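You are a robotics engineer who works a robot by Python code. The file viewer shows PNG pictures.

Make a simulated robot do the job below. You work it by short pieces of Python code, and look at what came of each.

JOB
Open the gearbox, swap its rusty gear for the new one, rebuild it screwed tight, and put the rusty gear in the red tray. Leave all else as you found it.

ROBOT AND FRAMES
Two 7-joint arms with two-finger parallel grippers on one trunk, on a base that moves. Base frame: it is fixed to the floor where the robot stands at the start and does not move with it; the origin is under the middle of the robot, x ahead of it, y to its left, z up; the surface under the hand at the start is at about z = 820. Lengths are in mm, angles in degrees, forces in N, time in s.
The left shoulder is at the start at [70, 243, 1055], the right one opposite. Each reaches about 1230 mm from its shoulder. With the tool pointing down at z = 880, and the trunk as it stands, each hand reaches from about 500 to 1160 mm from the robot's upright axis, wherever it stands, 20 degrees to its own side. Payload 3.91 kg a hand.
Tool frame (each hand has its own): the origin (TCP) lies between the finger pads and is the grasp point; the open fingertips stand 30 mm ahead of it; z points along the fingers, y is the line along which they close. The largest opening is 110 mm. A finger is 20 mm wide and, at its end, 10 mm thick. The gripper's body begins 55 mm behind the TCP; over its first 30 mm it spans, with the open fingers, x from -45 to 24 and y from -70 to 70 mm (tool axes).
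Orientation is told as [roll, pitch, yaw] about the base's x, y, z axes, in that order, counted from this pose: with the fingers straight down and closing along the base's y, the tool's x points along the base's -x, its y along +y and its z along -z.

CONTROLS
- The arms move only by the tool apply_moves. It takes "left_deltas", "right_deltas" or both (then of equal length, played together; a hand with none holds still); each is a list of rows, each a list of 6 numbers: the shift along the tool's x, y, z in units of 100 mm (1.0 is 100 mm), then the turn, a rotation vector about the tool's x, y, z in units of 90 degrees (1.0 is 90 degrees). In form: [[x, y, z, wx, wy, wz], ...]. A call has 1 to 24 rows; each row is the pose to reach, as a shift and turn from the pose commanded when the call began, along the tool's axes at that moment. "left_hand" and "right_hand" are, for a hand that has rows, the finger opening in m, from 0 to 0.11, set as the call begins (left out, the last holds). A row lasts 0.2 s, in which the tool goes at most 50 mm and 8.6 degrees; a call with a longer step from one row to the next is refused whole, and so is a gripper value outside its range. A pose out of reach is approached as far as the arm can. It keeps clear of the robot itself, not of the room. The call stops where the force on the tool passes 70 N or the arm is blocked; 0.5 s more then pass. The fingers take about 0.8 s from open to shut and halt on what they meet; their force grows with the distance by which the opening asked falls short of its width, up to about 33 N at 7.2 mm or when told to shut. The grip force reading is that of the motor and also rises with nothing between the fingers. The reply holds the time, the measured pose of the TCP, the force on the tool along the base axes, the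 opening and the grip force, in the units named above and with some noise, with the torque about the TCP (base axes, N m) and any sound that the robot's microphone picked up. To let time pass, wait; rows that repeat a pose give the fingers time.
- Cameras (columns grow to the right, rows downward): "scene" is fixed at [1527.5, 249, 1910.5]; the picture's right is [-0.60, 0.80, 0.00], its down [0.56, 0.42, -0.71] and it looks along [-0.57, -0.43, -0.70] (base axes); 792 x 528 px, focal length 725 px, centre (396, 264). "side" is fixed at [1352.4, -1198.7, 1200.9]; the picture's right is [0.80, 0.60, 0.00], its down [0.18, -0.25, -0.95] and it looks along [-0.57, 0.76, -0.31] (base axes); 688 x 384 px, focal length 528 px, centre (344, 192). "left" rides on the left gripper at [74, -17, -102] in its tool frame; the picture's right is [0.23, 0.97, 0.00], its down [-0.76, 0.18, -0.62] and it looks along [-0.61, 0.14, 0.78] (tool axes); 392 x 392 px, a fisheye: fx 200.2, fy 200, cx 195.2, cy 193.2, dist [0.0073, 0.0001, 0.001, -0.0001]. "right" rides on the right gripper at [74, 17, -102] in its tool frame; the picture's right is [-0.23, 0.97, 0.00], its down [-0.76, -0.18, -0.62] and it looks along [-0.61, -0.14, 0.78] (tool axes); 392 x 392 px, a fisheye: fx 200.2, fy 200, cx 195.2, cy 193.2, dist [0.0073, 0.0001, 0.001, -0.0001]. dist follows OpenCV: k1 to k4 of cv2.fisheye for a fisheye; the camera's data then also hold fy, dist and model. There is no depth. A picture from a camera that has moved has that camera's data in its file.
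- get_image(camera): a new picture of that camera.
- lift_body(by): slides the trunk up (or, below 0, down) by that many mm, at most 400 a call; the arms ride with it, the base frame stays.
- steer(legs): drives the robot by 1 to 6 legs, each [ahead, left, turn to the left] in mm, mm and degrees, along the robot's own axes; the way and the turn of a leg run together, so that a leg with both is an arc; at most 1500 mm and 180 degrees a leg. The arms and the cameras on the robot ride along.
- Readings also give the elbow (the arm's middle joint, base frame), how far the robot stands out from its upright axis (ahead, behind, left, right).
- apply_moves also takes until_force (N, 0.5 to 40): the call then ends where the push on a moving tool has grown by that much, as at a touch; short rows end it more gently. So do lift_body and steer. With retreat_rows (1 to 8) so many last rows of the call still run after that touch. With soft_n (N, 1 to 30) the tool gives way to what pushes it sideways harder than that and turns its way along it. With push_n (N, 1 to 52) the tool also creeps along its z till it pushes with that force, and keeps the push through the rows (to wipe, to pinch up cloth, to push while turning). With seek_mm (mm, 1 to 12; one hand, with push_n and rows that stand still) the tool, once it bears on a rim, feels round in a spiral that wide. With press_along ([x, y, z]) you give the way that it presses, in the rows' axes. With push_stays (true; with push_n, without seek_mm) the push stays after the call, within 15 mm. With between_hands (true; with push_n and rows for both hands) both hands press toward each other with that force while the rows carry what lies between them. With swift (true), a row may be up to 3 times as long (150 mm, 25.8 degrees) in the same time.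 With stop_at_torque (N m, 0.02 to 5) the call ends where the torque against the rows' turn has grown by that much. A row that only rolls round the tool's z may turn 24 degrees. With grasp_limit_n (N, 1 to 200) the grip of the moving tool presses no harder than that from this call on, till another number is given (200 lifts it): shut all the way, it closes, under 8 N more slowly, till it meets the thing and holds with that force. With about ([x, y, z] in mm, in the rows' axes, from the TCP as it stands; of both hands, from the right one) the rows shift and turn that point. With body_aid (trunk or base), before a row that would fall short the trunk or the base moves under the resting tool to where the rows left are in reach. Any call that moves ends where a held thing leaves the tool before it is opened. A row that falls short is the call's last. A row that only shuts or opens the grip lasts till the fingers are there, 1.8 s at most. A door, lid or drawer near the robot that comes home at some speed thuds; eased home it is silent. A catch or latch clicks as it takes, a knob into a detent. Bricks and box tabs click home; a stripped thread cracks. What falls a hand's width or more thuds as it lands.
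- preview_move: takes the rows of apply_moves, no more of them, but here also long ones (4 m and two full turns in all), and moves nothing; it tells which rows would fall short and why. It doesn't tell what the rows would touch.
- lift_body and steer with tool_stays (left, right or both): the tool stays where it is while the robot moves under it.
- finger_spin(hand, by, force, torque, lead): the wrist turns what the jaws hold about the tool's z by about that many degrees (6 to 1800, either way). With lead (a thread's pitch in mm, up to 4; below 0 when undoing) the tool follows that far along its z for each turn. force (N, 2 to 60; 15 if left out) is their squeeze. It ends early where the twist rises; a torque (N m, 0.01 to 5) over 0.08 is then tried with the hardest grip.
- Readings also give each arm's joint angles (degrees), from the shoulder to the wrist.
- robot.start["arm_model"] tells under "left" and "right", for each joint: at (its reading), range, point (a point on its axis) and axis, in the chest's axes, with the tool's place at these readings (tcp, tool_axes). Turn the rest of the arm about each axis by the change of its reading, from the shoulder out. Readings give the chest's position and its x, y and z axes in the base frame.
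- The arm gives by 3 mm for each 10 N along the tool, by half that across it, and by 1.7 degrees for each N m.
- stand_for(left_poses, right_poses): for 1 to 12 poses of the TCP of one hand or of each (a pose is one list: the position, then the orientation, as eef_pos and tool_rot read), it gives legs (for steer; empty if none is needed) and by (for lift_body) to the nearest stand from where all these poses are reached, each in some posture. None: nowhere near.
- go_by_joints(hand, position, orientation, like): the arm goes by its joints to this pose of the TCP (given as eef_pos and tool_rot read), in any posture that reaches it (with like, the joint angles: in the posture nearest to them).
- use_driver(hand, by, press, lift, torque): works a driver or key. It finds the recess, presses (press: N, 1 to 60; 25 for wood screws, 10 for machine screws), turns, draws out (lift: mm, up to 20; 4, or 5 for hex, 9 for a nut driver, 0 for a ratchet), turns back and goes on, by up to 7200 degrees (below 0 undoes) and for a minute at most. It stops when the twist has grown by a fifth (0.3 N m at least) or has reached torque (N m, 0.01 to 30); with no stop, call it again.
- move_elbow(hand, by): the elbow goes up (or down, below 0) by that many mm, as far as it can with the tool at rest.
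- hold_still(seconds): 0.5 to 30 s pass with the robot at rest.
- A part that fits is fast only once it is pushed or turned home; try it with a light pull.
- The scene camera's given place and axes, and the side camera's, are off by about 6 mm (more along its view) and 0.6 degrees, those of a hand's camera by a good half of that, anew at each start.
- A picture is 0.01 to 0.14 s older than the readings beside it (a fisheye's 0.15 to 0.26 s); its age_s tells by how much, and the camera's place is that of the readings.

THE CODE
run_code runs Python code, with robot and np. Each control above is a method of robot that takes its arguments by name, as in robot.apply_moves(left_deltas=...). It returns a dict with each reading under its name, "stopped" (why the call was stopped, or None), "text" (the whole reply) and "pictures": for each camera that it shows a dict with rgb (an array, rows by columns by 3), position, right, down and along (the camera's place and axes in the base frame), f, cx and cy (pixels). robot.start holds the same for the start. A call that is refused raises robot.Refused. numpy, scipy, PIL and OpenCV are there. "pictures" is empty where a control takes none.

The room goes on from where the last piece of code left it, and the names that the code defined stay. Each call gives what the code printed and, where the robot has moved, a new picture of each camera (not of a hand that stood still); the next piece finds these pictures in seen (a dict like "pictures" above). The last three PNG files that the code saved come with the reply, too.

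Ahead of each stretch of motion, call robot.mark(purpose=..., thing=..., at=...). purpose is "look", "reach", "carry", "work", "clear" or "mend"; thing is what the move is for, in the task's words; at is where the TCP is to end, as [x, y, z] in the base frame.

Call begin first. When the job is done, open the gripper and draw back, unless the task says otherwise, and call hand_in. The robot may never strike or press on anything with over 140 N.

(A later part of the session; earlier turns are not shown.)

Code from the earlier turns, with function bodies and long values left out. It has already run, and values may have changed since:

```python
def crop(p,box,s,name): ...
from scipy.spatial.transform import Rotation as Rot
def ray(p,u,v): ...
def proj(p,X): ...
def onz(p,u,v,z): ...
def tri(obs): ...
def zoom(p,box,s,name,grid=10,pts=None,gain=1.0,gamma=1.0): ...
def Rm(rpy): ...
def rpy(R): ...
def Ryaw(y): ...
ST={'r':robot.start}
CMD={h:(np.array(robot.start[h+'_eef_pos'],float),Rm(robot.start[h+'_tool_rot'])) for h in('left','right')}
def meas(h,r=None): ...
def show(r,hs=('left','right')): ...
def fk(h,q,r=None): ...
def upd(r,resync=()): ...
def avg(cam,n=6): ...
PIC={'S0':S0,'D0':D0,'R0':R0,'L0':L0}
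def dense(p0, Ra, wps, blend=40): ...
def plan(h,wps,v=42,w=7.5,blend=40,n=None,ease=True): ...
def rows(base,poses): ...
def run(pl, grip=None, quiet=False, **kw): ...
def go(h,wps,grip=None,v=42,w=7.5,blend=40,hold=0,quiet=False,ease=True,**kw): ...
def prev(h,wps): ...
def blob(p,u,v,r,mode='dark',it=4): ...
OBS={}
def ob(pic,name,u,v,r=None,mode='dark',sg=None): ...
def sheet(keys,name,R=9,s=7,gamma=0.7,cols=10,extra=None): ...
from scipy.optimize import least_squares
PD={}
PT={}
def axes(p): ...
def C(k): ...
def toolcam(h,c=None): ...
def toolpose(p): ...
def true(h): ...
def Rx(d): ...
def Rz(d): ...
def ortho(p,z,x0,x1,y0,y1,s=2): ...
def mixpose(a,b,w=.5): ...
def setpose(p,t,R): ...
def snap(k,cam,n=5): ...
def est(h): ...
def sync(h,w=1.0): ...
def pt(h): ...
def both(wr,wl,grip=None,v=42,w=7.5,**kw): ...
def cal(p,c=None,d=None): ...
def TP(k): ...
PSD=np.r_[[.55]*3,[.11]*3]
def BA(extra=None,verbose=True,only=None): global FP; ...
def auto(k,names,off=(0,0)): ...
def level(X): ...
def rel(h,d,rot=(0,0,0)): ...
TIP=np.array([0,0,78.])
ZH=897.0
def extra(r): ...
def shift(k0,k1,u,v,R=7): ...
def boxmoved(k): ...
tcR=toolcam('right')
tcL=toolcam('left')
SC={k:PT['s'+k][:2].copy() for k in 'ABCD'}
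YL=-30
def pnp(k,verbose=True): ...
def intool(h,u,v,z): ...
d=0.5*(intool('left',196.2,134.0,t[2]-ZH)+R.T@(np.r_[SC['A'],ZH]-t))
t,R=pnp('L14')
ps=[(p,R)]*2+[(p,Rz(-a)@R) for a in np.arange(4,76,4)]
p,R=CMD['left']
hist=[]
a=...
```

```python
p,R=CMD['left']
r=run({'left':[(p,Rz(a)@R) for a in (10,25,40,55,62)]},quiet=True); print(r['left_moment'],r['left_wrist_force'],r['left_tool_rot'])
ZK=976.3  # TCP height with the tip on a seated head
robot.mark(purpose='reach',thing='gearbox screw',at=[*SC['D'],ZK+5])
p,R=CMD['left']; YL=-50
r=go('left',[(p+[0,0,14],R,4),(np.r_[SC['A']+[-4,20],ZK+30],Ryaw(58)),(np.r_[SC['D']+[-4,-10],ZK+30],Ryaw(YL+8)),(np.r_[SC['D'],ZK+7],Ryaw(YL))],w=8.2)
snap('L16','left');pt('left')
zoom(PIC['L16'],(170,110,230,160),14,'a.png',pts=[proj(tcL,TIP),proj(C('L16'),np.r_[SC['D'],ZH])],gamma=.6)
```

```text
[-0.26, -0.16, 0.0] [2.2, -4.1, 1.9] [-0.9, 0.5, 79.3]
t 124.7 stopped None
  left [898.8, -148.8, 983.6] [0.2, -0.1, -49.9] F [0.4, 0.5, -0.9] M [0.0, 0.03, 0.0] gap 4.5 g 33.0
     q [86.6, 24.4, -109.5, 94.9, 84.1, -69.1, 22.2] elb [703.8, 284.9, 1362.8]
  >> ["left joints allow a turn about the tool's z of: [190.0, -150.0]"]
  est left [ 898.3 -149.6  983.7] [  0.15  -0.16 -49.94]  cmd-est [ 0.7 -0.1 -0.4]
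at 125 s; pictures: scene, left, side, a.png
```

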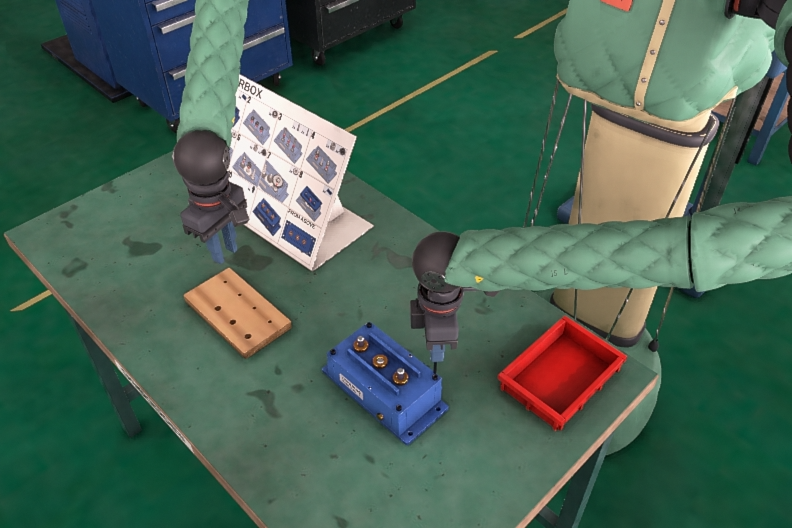

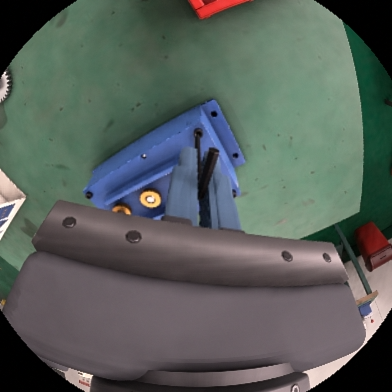

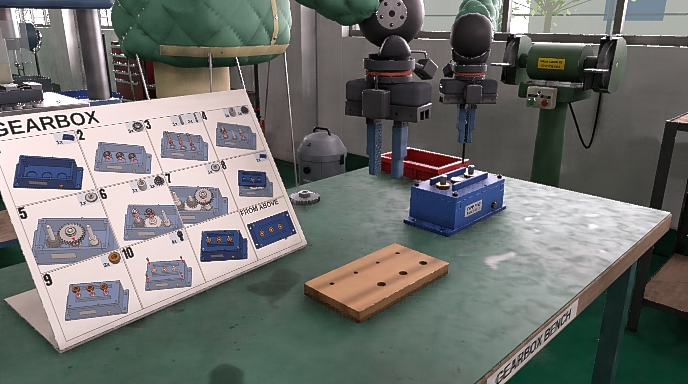

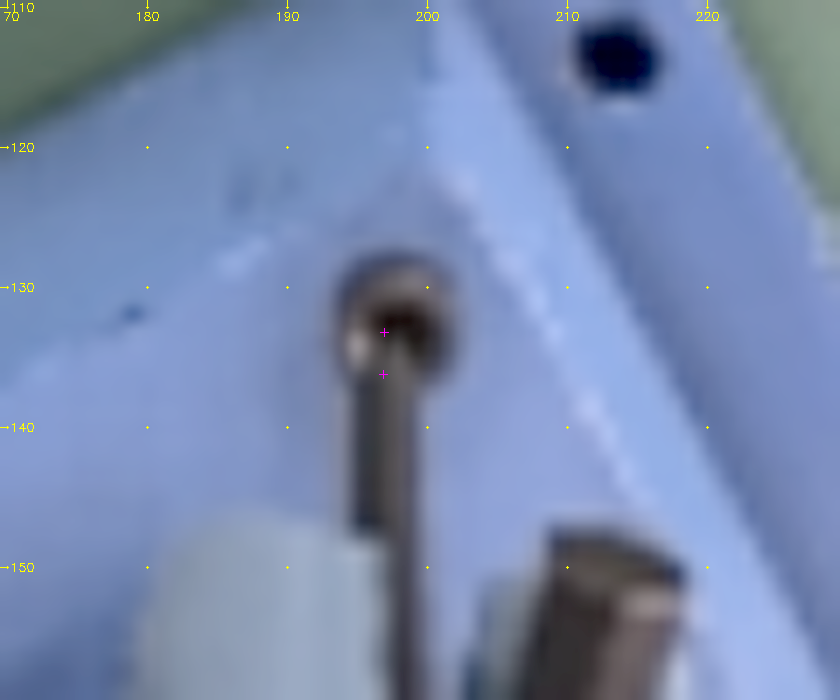

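```python
def key_in(u,v,sgn=1,thr=0.08,span=76):
    p,R=CMD['left']; d=intool('left',u,v,78+p[2]-ZK)-intool('left',196.75,136.2,78); print('offset',d.round(2))
    q=p+R@[d[0],d[1],0]; q[2]=ZK+0.5
    ps=plan('left',[(q,R)],v=4)+[(q,R)]+[(q,R@Rz(-sgn*a)) for a in np.arange(4,span,4)]
    go('left',[(q,R)],v=4,quiet=True)
    r=run({'left':[(q,R)]+[(q,R@Rz(-sgn*a)) for a in np.arange(4,span,4)]},push_n=7,stop_at_torque=thr,quiet=True)
    print(r['time_s'],r['left_eef_pos'],r['left_tool_rot'],r['left_moment'],r['left_wrist_force'],extra(r)); sync('left')
    return r
robot.mark(purpose='work',thing='gearbox screw',at=[*SC['D'],ZK-4])
r=key_in(197.8,133.3)
snap('L17','left');pt('left')
zoom(PIC['L17'],(170,110,230,160),14,'a.png',pts=[proj(tcL,TIP)],gamma=.6)
```

```text
offset [0.48 0.97 7.  ]
130.4 [898.1, -148.2, 970.9] [-0.3, 0.4, 21.7] [-0.2, 0.12, -0.02] [-2.0, -2.8, 7.4] []
  est left [ 898.6 -148.4  971.8] [-0.21  0.41 21.64]  cmd-est [0. 0. 0.]
at 130 s; pictures: scene, left, side, a.png
```

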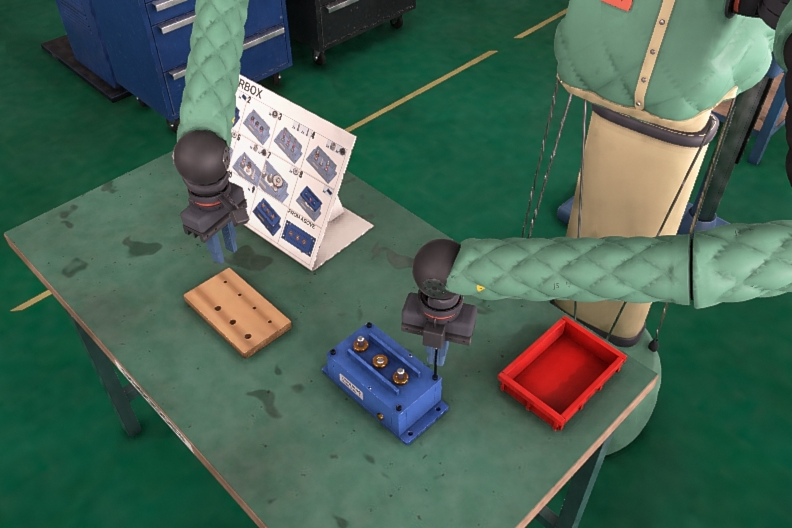

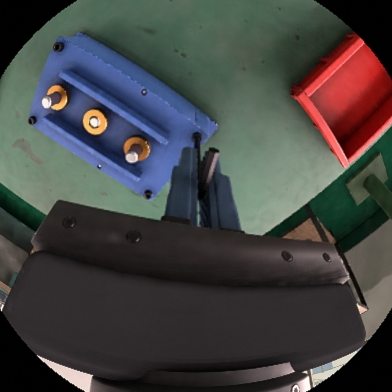

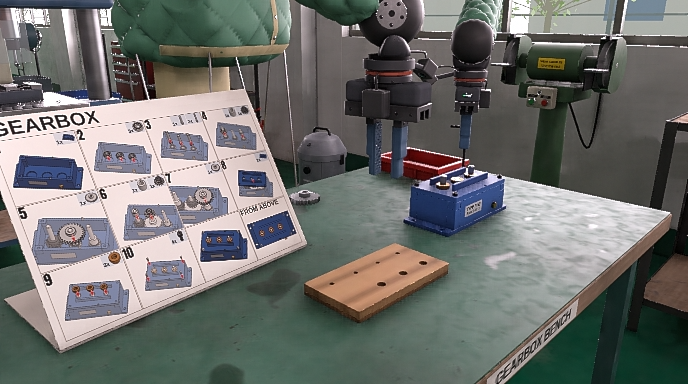

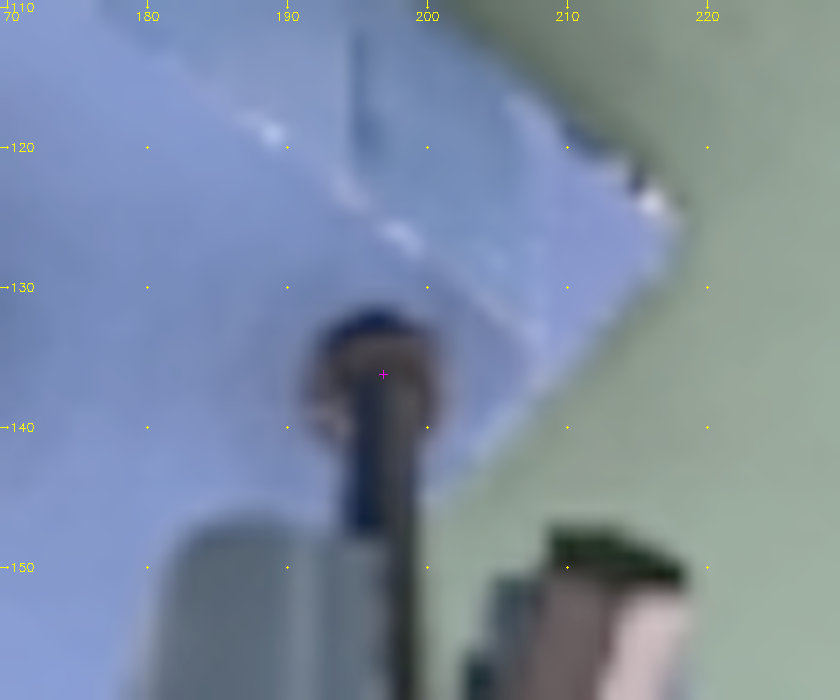

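```python
p,R=CMD['left']
a=0
for da in [3,3,3,3,4,4]:
    a+=da
    r=run({'left':[(p,R@Rz(-a))]},quiet=True)
    print(a,r['left_tool_rot'],r['left_moment'],r['left_wrist_force'])
r=run({'left':[(p,R@Rz(-b)) for b in (30,42,54,66,72)]},quiet=True,stop_at_torque=0.5); print(r['left_moment'],r['left_wrist_force'],r['left_tool_rot'],extra(r))
robot.mark(purpose='reach',thing='gearbox screw',at=[*SC['C'],ZK+7])
p,R=CMD['left']; YL=-40
r=go('left',[(p+[0,0,14],R,4),(np.r_[SC['D']+[10,5],ZK+24],Ryaw(80)),(np.r_[SC['C']+[-8,4],ZK+24],Ryaw(YL+8)),(np.r_[SC['C'],ZK+7],Ryaw(YL))],w=8.2)
sync('left',.3)
snap('L18','left');pt('left')
zoom(PIC['L18'],(170,110,230,160),14,'a.png',pts=[proj(tcL,TIP),proj(C('L18'),np.r_[SC['C'],ZH])],gamma=.6)
```

```text
3 [-0.3, 0.1, 24.7] [-0.18, 0.18, -0.02] [-2.4, -2.3, 7.5]
6 [-0.3, 0.0, 27.7] [-0.1, 0.15, -0.02] [-2.5, -2.1, 9.0]
9 [-0.1, 0.3, 31.0] [-0.15, 0.14, 0.0] [-2.1, -1.8, 7.5]
12 [-0.1, 0.1, 33.9] [-0.16, 0.19, -0.03] [-1.4, -1.1, 7.3]
16 [-0.2, 0.3, 38.2] [-0.16, 0.22, -0.02] [-2.2, -2.1, 8.3]
20 [-0.2, 0.1, 41.7] [-0.11, 0.17, 0.0] [-2.0, -2.3, 7.6]
[-0.15, 0.06, 0.0] [-0.6, -2.4, 5.6] [-0.1, 0.1, 93.8] []
t 139.0 stopped None
  left [988.0, -161.5, 980.2] [0.4, 0.1, -39.3] F [0.5, -0.9, -0.2] M [-0.02, 0.04, -0.01] gap 4.5 g 32.6
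     q [82.5, 20.0, -103.0, 80.3, 84.7, -73.3, 22.4] elb [713.6, 246.1, 1326.1]
  >> ["left joints allow a turn about the tool's z of: [190.0, -150.0]"]
  est left [ 987.8 -160.6  979.8] [  0.36   0.12 -39.38]  cmd-est [-1.1 -0.9  2.5]
at 139 s; pictures: scene, left, side, a.png
```

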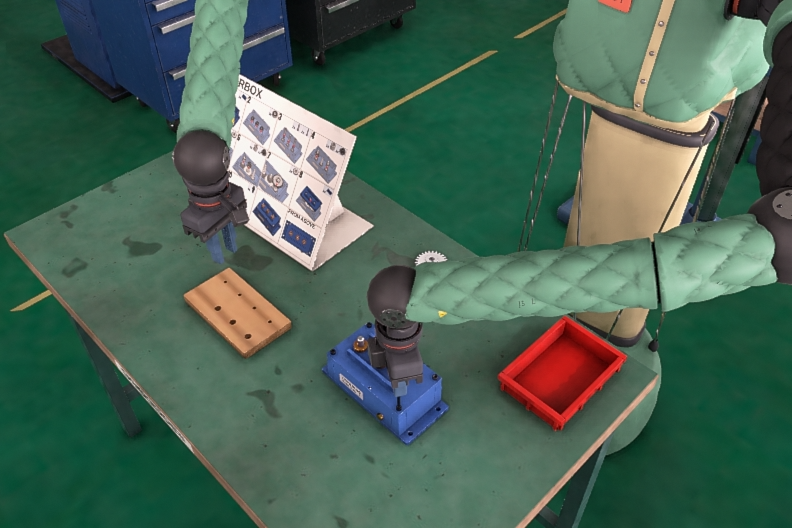

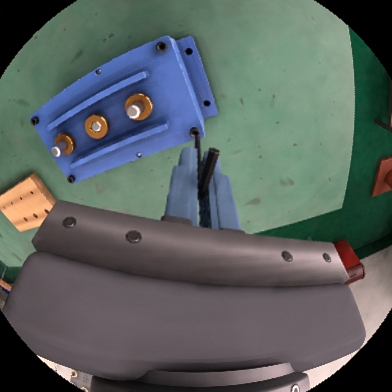

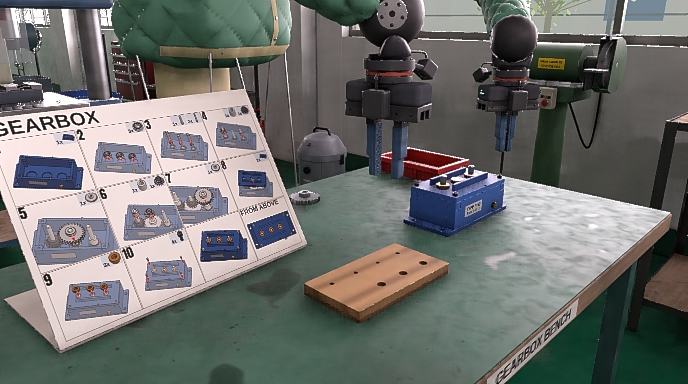

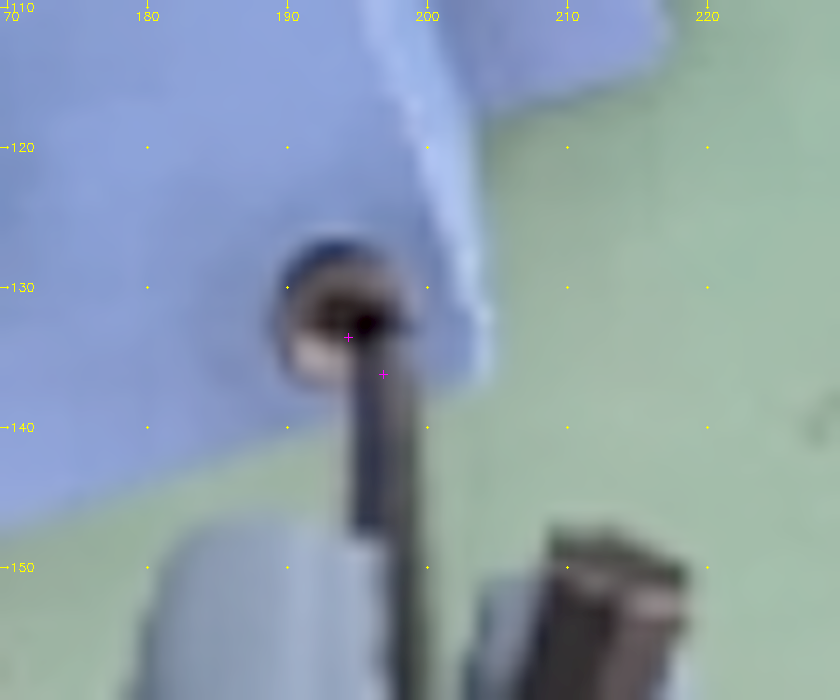

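```python
def sync(h,w=1.0,load=False):
    t,R=est(h)
    if load:
        F=np.array(ST['r'][h+'_wrist_force']);M=np.array(ST['r'][h+'_moment'])
        t=t-R@((R.T@F)*[.15,.15,.3]); R=Rot.from_rotvec(-np.radians(1.7)*M).as_matrix()@R
    CMD[h]=mixpose(CMD[h],(t,R),w); return CMD[h]
new=auto('L18',['sA','sB','sD','fC','fD','b2','h4','H3']); ob('L18','sC',194.0,131.6,sg=.4)
t,R=pnp('L18');print(t,rpy(R)); CMD['left']=(t,R)
def key_in(u,v,sgn=1,thr=0.08,span=76,zk=None):
    zk=zk or ZK
    p,R=CMD['left']; d=intool('left',u,v,78+p[2]-zk)-intool('left',196.75,136.2,78); print('offset',d.round(2))
    tip=p+R@[d[0],d[1],78+p[2]-zk]; R=Ryaw(rpy(R)[2]); q=np.r_[tip[:2],zk+0.5]
    go('left',[(q,R)],v=4,quiet=True)
    r=run({'left':[(q,R)]+[(q,R@Rz(-sgn*a)) for a in np.arange(4,span,4)]},push_n=7,stop_at_torque=thr,quiet=True)
    print(r['time_s'],r['left_eef_pos'],r['left_tool_rot'],r['left_moment'],r['left_wrist_force'],extra(r)); sync('left',load=True)
    return r
robot.mark(purpose='work',thing='gearbox screw',at=[*SC['C'],ZK-4])
r=key_in(194.0,132.5,thr=0.04)
snap('L19','left');pt('left')
zoom(PIC['L19'],(170,110,230,160),14,'a.png',pts=[proj(tcL,TIP)],gamma=.6)
```

```text
pnp L18 [ 0.23  0.14  0.75 -0.11  0.04 -0.06] {'H3': [-2.4, -2.5]} 9
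[ 988.02055778 -160.41839525  980.51130248] [  0.24653306   0.07993323 -39.43973341]
offset [ 1.51 -3.02  4.21]
146.4 [983.7, -162.5, 976.3] [0.0, 0.0, 32.2] [0.03, 0.04, 0.02] [-0.5, -0.3, 5.8] []
  est left [ 984.3 -162.4  975.7] [0.000e+00 1.000e-02 3.223e+01]  cmd-est [ 0.1  0.  -1.7]
at 146 s; pictures: scene, left, side, a.png
```

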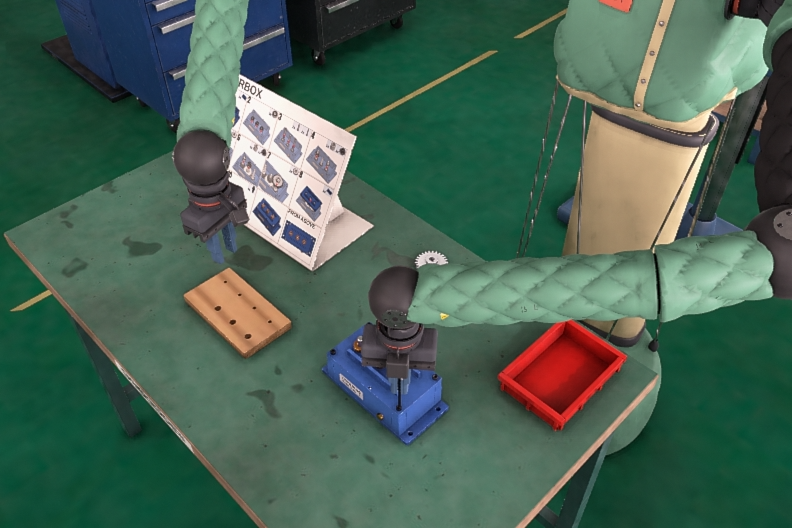

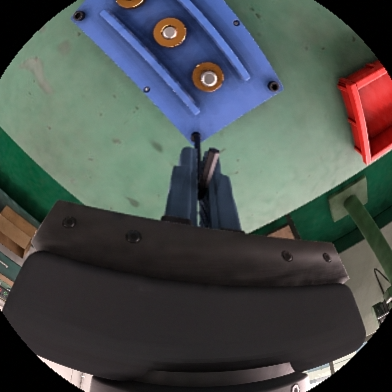

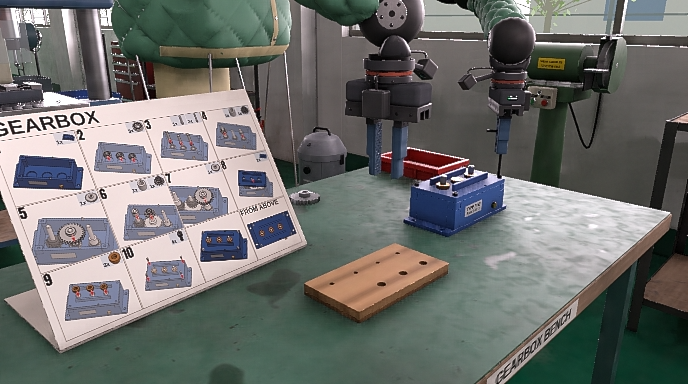

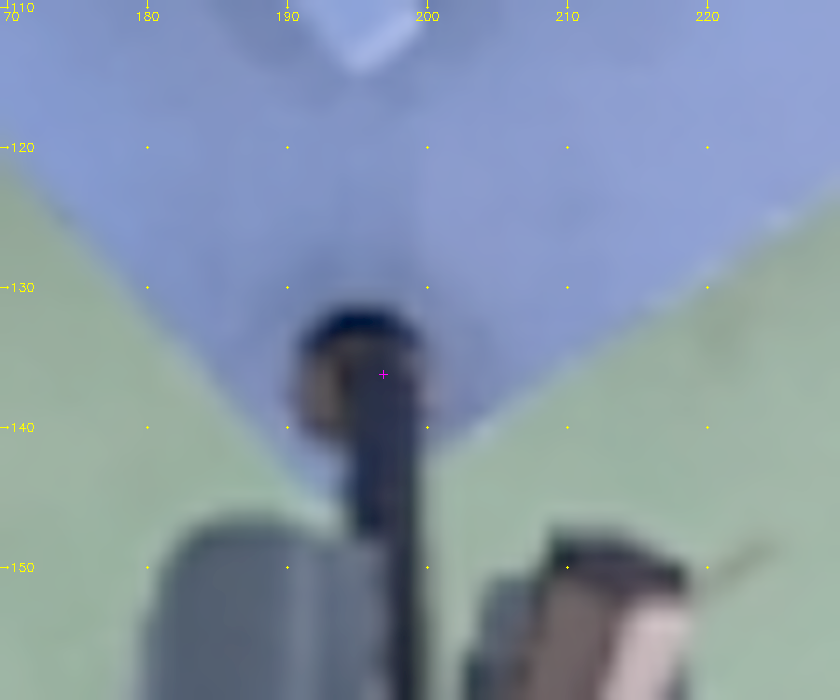

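```python
OBS.pop(('L18','H3'))
new=auto('L19',['sB','sD','b2','sp1','sp3','sp4','sp5']); ob('L19','t3',209,78.5,sg=50)
OBS.pop(('L19','t3'))
t,R=pnp('L19');print(t,rpy(R),t+R@TIP)
d=0.5*(R.T@(np.r_[SC['C'],t[2]-78]-t)+intool('left',195.2,137.3,78)-intool('left',196.3,136.2,78));print(d)
p,R=CMD['left']; q=p+R@[d[0],d[1],0]
r=run({'left':[(q,R)]*2+[(q,R@Rz(a)) for a in np.arange(4,76,4)]},push_n=7,stop_at_torque=0.05)
sync('left',load=True)
snap('L20','left');pt('left')
zoom(PIC['L20'],(170,110,230,160),14,'a.png',pts=[proj(tcL,TIP)],gamma=.6)
```

```text
pnp L19 [-0.58  0.44  0.24  0.01 -0.06 -1.15] {} 7
[ 983.68794354 -161.96005138  975.98022974] [-1.73038198e-02 -4.96827074e-02  3.10854264e+01] [ 983.75802948 -161.94530382  897.98026262]
[-1.76444508 -0.93537888 39.00113583]
t 150.9 stopped stopped in row 16 (left hand): the torque grew by the amount asked; the commanded pose is now the measured one
  left [985.9, -161.1, 972.3] [-0.2, -0.2, -17.1] F [-0.7, -2.0, -1.5] M [-0.09, 0.01, -0.01] gap 4.5 g 32.6
     q [78.4, 20.7, -97.5, 80.3, 80.5, -76.0, 44.3] elb [708.1, 251.4, 1291.3]
  >> ["left joints allow a turn about the tool's z of: [210.0, -130.0]", 'stopped in row 16 (left hand): the torque grew by the amount asked; the commanded pose is now the measured one']
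  est left [ 985.6 -161.3  972.4] [ -0.27  -0.21 -17.04]  cmd-est [0.1 0.3 0.5]
at 151 s; pictures: scene, left, side, a.png
```

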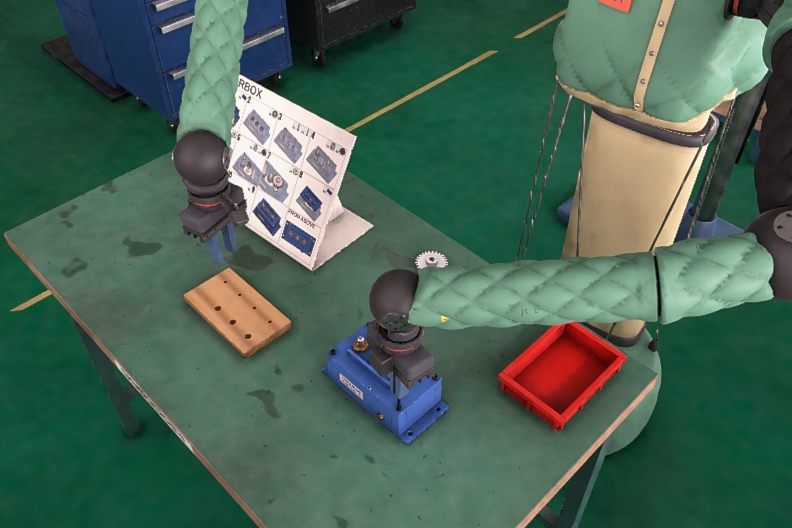

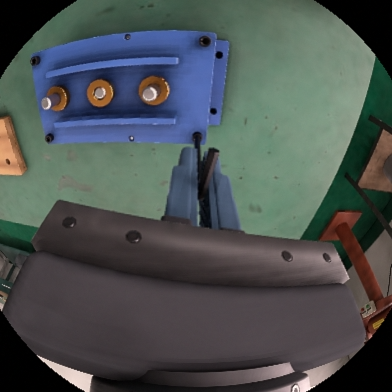

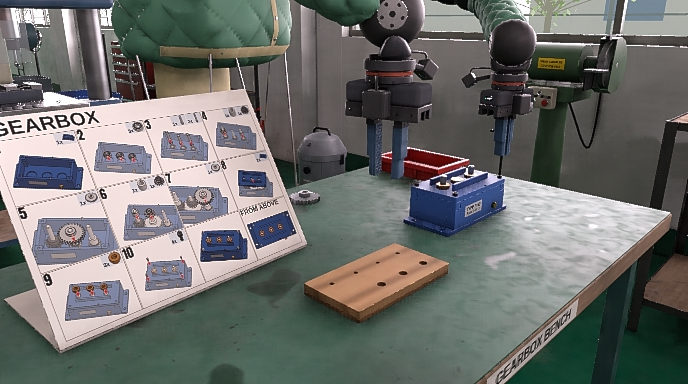

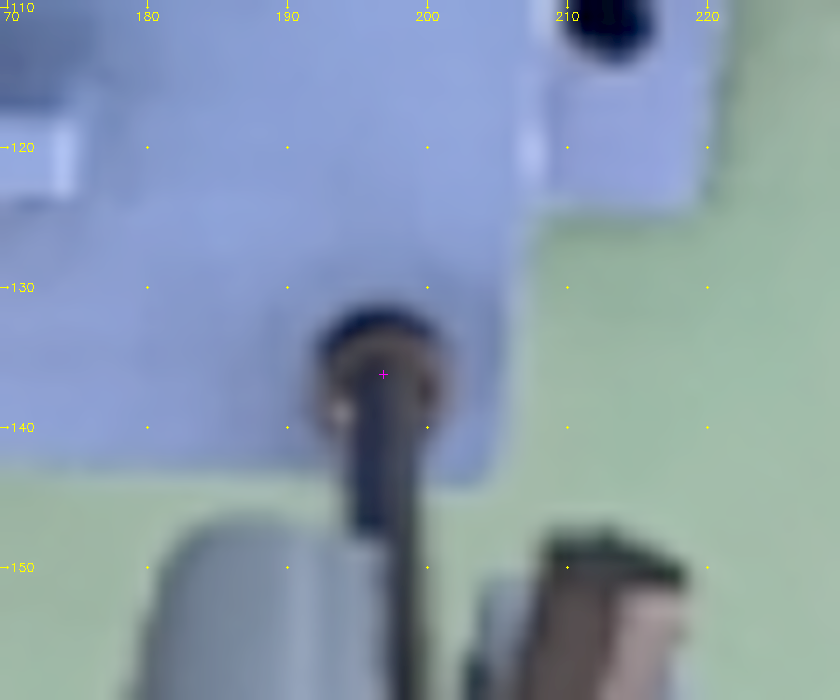

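```python
p,R=CMD['left']; p=p-[0,0,1]
robot.mark(purpose='work',thing='gearbox screw',at=list(p))
a=0
for da in [8,3,3,3,3,4]:
    a+=da
    r=run({'left':[(p,R@Rz(-a))]},quiet=True)
    print(a,r['left_tool_rot'],r['left_moment'],r['left_wrist_force'])
r=run({'left':[(p,R@Rz(-b)) for b in (34,48,62,76,90,96)]},quiet=True,stop_at_torque=0.5); print(r['left_moment'],r['left_wrist_force'],r['left_tool_rot'],extra(r))
p,R=CMD['left']
robot.mark(purpose='clear',thing='hex key',at=list(p+[0,0,16]))
r=go('left',[(p+[0,0,16],R)],v=10,quiet=True,ease=False)
LPARK=np.array([930,90,1040.])
YR=-98.2
sync('right',.5)
tg=np.r_[SC['B'],ZH+30+25]
robot.mark(purpose='reach',thing='gearbox screw',at=list(tg))
r=both([(tg+[0,-20,45],Ryaw(YR)),(tg,Ryaw(YR))],[(p+[0,20,50],R),(LPARK,Ryaw(0))],{'right':26},w=8.2)
def settle(): return upd(robot.hold_still(seconds=0.5))
settle()
snap('R21','right');pt('right')
zoom(PIC['R21'],(150,100,240,190),10,'a.png',pts=[proj(C('R21'),np.r_[SC['B'],ZH])],gamma=.7)
```

```text
8 [-0.3, -0.1, -8.9] [-0.02, 0.09, 0.01] [-0.3, 0.1, 0.9]
11 [-0.1, -0.3, -6.2] [-0.11, 0.01, -0.06] [0.7, -1.7, 1.6]
14 [-0.1, -0.1, -3.2] [-0.02, 0.11, 0.0] [-0.9, -1.0, 1.3]
17 [-0.6, -0.2, -0.1] [-0.05, 0.07, -0.04] [-0.9, -1.8, 1.4]
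20 [-0.2, -0.8, 3.0] [-0.05, -0.07, -0.06] [1.1, -1.6, 0.9]
24 [-0.4, -0.6, 6.9] [-0.04, -0.17, -0.02] [0.9, -1.5, 1.6]
[-0.06, -0.08, 0.01] [0.9, -1.5, 5.8] [-0.5, 0.3, 79.4] []
t 160.1 stopped None
  right [962.0, -324.6, 952.3] [-0.2, 0.0, -98.4] F [0.9, 1.4, 0.1] M [0.01, -0.02, 0.0] gap 25.4 g 0.0
     q [93.9, 32.3, -123.8, 89.4, -86.1, 58.1, -26.4] elb [674.1, -653.6, 1413.9]
  left [929.3, 89.4, 1036.9] [0.0, -0.1, 0.2] F [0.7, -0.3, 0.2] M [0.01, 0.0, 0.01] gap 4.5 g 33.1
     q [81.0, 46.4, -95.2, 98.8, 81.3, -79.0, 53.6] elb [594.8, 461.6, 1332.8]
  >> ["left joints allow a turn about the tool's z of: [220.0, -120.0]", "right joints allow a turn about the tool's z of: [200.0, -140.0]"]
  est right [ 962.4 -324.7  952.5] [ -0.17   0.   -98.4 ]  cmd-est [ 0.6 -0.8 -0.5]
at 161 s; pictures: scene, right, left, side, a.png
```

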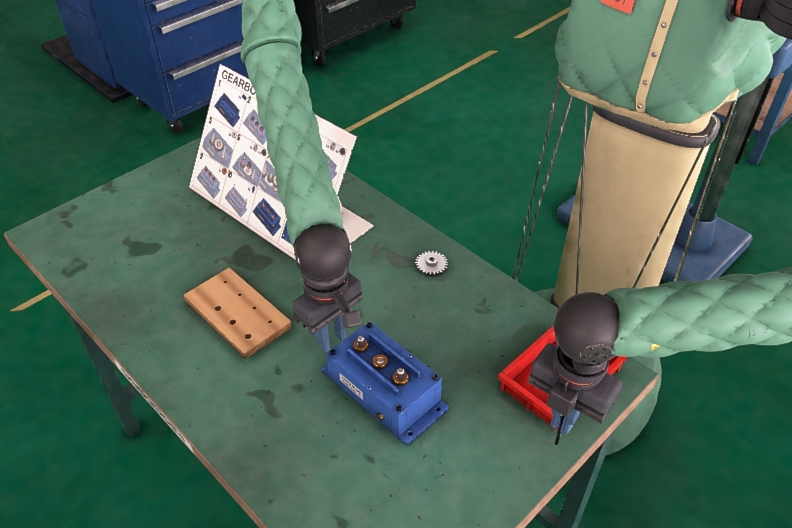

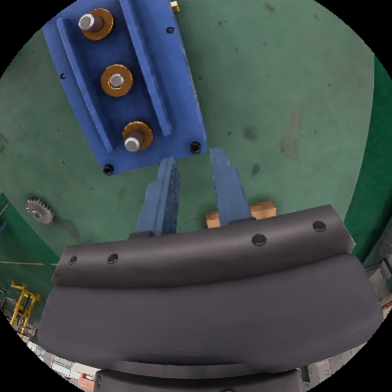

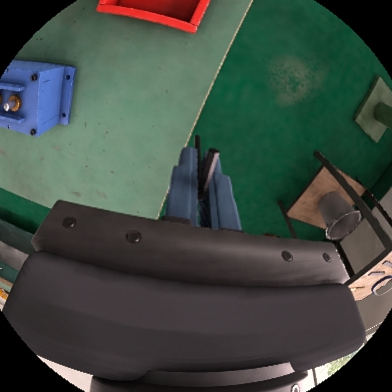

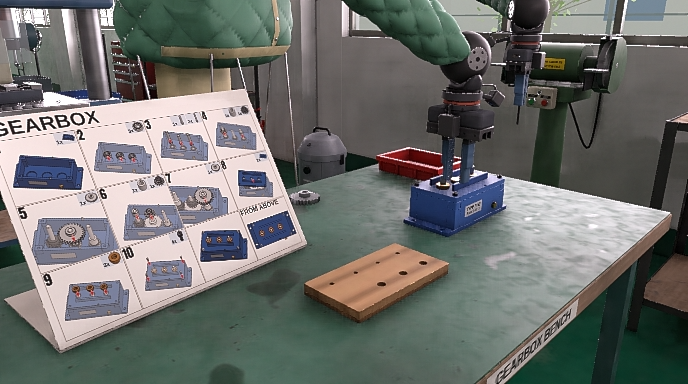

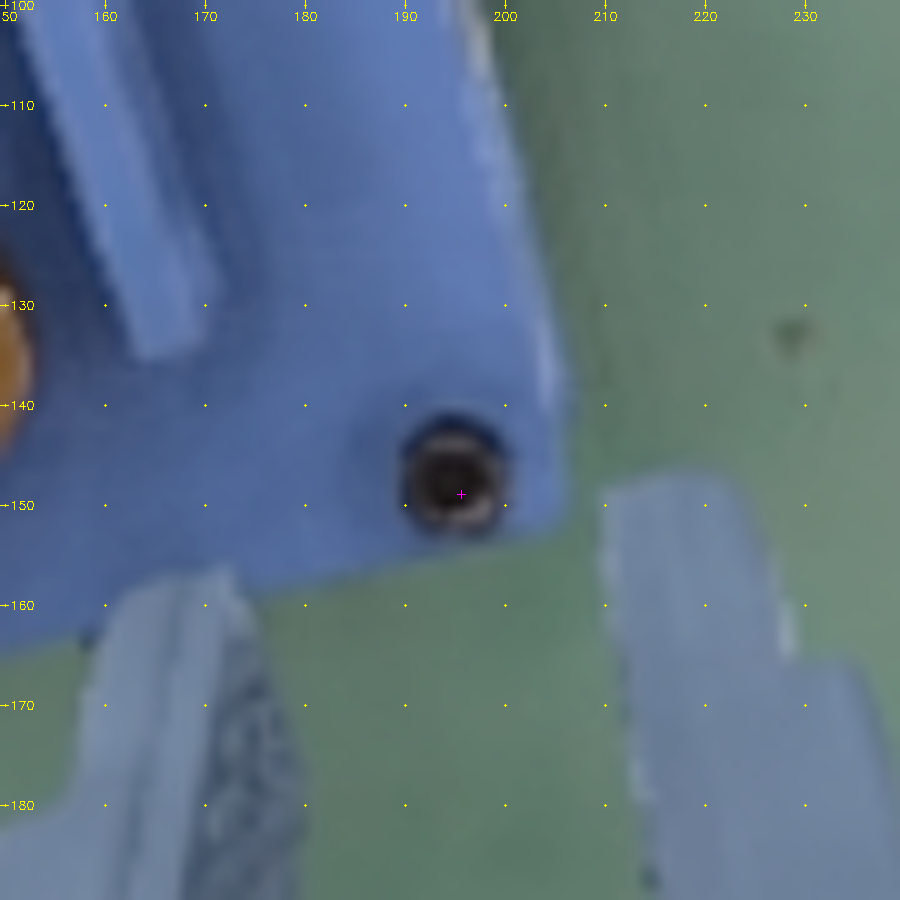

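```python
new=auto('R21',['sA','sB','b2','sp1','sp2','sp3','sp4','sp5','g'][:-1]); ob('R21','t1',132.5,145,sg=50);OBS.pop(('R21','t1'))
t,R=pnp('R21');print(t,rpy(R))
zoom(PIC['R21'],(40,0,220,190),6,'a.png',gamma=.8)
CB=np.mean([SC[k] for k in 'ABCD'],0); e1=(SC['C']+SC['D']-SC['A']-SC['B']);e1/=np.linalg.norm(e1); e2=np.array([e1[1],-e1[0]])
print(CB,e1,np.degrees(np.arctan2(e1[1],e1[0])))
def loc(X): d=np.asarray(X)[:2]-CB; return np.r_[d@e1,d@e2,X[2]].round(1)
def wor(u,v,z): return np.r_[CB+u*e1+v*e2,z]
for n in ['sA','sB','sC','sD','b1','b2','b3','t1','t2','t3','fA','fB','fC','fD']: print(n,loc(PT[n]))
X,e=tri([(C('L11'),220.5,120.3),(C('R3'),275,63.2),(C('R21'),170,134.5),(C('S0'),347,349.5)]);print('rib corner',loc(X),e)
for uv in [(220.5,120.3),(220.5,114.3),(224.3,59.5),(224,66),(329,131.5),(340.5,83)]: print(loc(onz(C('L11'),*uv,X[2])))
for uv in [(301.7,53),(286,138.7),(189.5,135.5),(191.5,34.3),(334,147.5),(355,68)]: print(loc(onz(C('L11'),*uv,892)))
```

```text
pnp R21 [ 0.23 -0.5  -0.62 -0.07  0.04  0.01] {} 8
[ 962.6110316  -325.17537469  951.90568103] [-2.04304089e-01 -7.52011388e-02 -9.83870157e+01]
[ 931.071993   -237.50427997] [0.139597  0.9902084] 81.9754730177328
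sA [-82.5 -43.9 894.2]
sB [-82.7  43.9 894.2]
sC [ 82.7  44.  894.2]
sD [ 82.5 -44.  894.2]
b1 [-5.710e+01 -2.000e-01  8.978e+02]
b2 [-6.900e+00  1.000e-01  8.978e+02]
b3 [ 43.   -0.  897.7]
t1 [-5.720e+01 -2.000e-01  9.167e+02]
t2 [-7.200e+00 -3.000e-01  8.993e+02]
t3 [ 42.9  -0.  916.8]
fA [-101.   -34.8  827.5]
fB [-101.4   35.2  827.5]
fC [101.1  34.8 827.5]
fD [101.5 -34.9 827.5]
rib corner [-61.4  28.8 905.7] [array([-0.1, -0.5]), array([ 0.5, -0.3]), array([ 0.2, -0. ]), array([-0.5,  0. ])]
[-61.3  29.3 905.7]
[-61.7  23.2 905.7]
[-61.5 -29.  905.7]
[-61.4 -23.  905.7]
[ 63.6  27.9 905.7]
[ 62.7 -28.8 905.7]
[ 17.9 -48.8 892. ]
[ 17.6  48.7 892. ]
[-91.   51.6 892. ]
[-90.3 -52.6 892. ]
[ 91.  52. 892.]
[ 91.2 -52.3 892. ]
at 161 s; pictures: a.png
```

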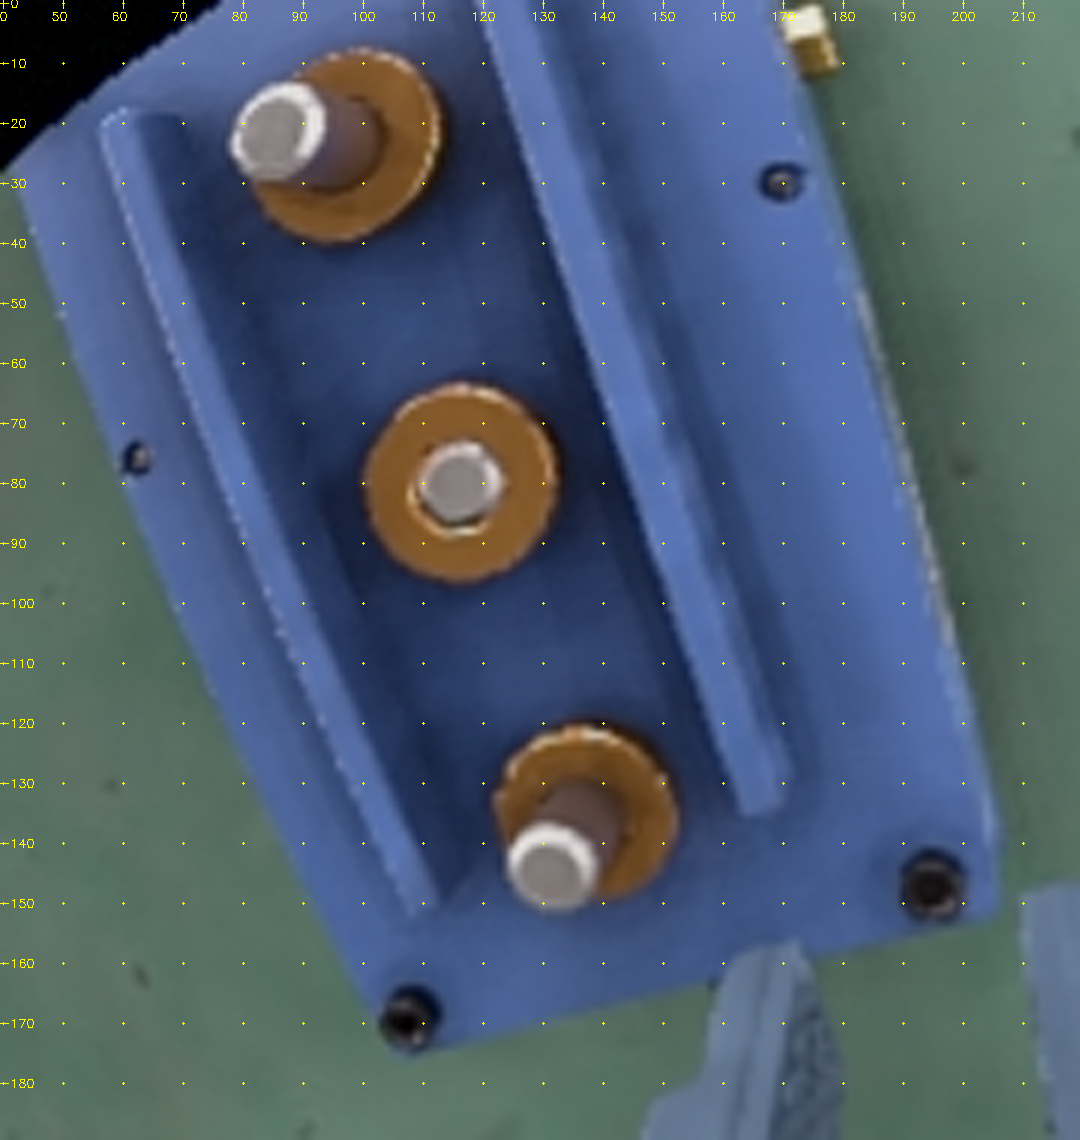

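```python
CMD['right']=mixpose(CMD['right'],TP('R21'),.8)
robot.mark(purpose='reach',thing='gearbox screw',at=[*SC['B'],923])
r=go('right',[(np.r_[SC['B'],926],Ryaw(YR))],v=15,grip=18,quiet=True)
r=go('right',[(np.r_[SC['B'],919],Ryaw(YR))],v=1.4,until_force=2.5,ease=False); pt('right')
snap('R22','right')
t,R=sync('right',load=True)
zoom(PIC['R22'],(150,120,240,200),10,'a.png',pts=[proj(tcR,[0,0,24.5])],gamma=.7)
```

```text
t 163.4 stopped stopped in row 5 (right hand): the force on the tool changed by as much as was asked; the commanded pose now lies on the row's line, as far along as the tool got
  right [964.3, -324.8, 922.2] [0.3, -0.2, -98.3] F [-0.3, -0.1, 0.6] M [-0.01, 0.0, -0.01] gap 18.6 g 0.1
     q [91.6, 31.3, -124.4, 87.4, -87.6, 56.2, -26.3] elb [679.5, -644.5, 1390.9]
  >> ["right joints allow a turn about the tool's z of: [200.0, -140.0]", "stopped in row 5 (right hand): the force on the tool changed by as much as was asked; the commanded pose now lies on the row's line, as far along as the tool got"]
  est right [ 963.7 -325.4  922.3] [  0.24  -0.17 -98.32]  cmd-est [ 0.6  0.6 -0.1]
at 163 s; pictures: scene, right, side, a.png
```

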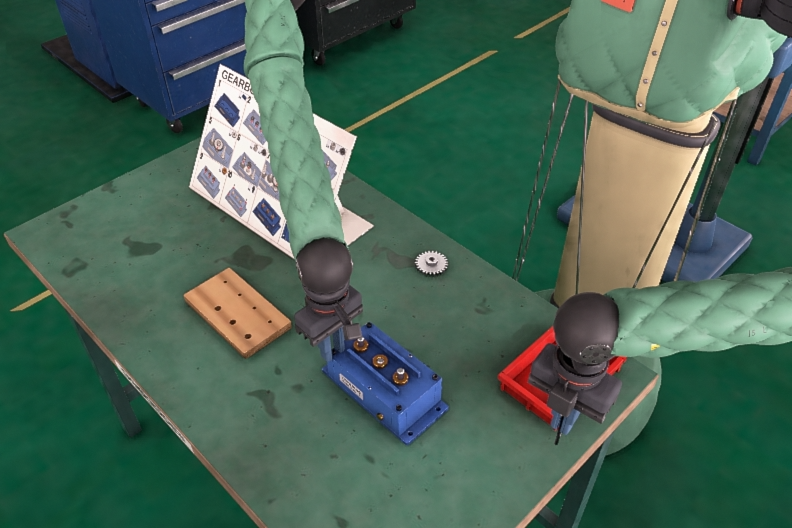

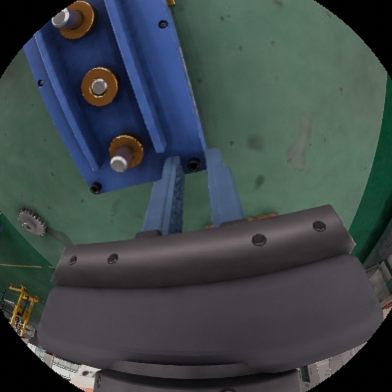

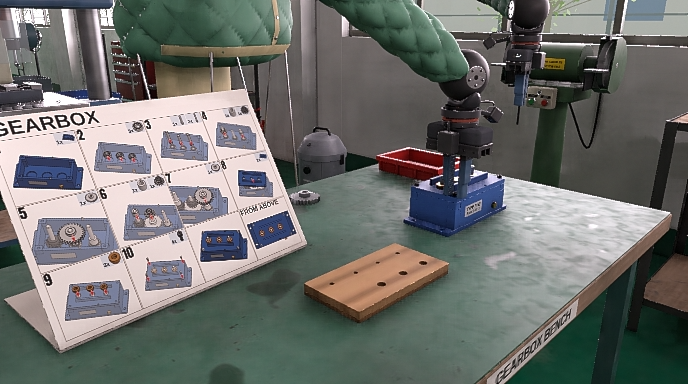

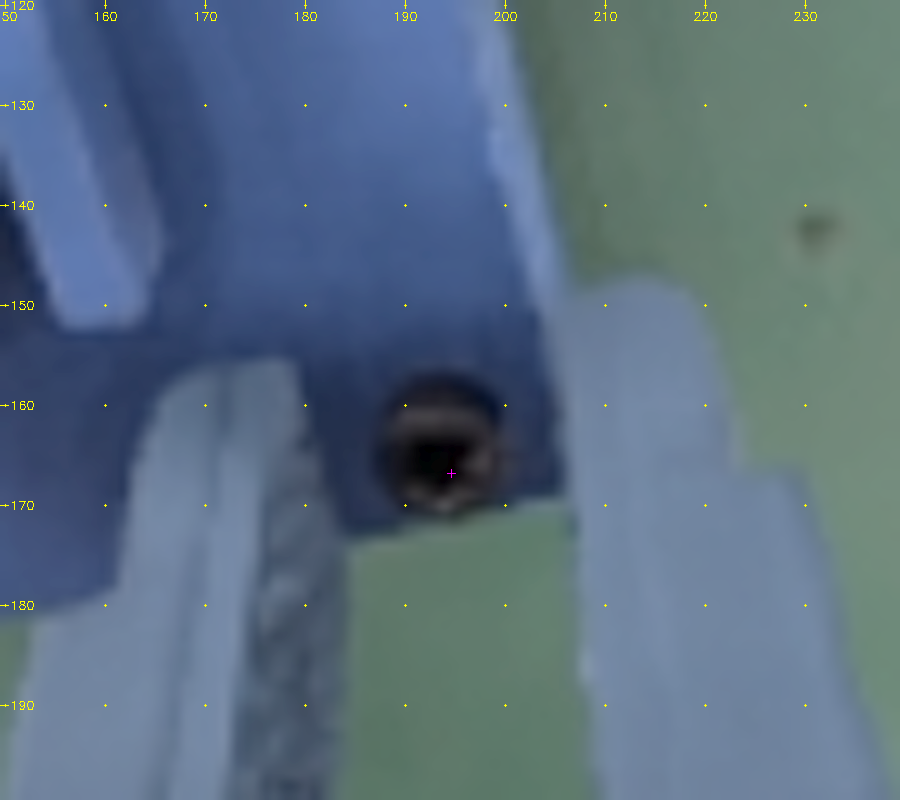

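```python
d=intool('right',193.7,165.8,24.0);print(d)
robot.mark(purpose='work',thing='gearbox screw',at=[*SC['B'],930])
r=run({'right':[rel('right',[d[0],d[1],-1.0])]},quiet=True)
r=upd(robot.finger_spin(hand='right',by=-1800,force=15,lead=-1.0)); show(r,['right']); print(extra(r))
snap('R23','right');snap('D23','side')
zoom(PIC['R23'],(150,120,240,200),10,'a.png',pts=[proj(tcR,[0,0,24.5])],gamma=.7)
```

```text
[ 1.32210632 -0.40208232 24.        ]
t 232.8 stopped None
  right [963.2, -325.6, 926.7] [0.2, 0.9, 22.8] F [0.5, -0.4, 0.1] M [0.04, 0.01, -0.03] gap 16.5 g 0.2
     q [74.4, 36.7, -96.8, 87.2, -102.0, 73.7, -149.7] elb [639.3, -682.6, 1274.6]
['fingers rolled: -1020.0', 'strokes: 7']
at 233 s; pictures: scene, right, side, a.png
```

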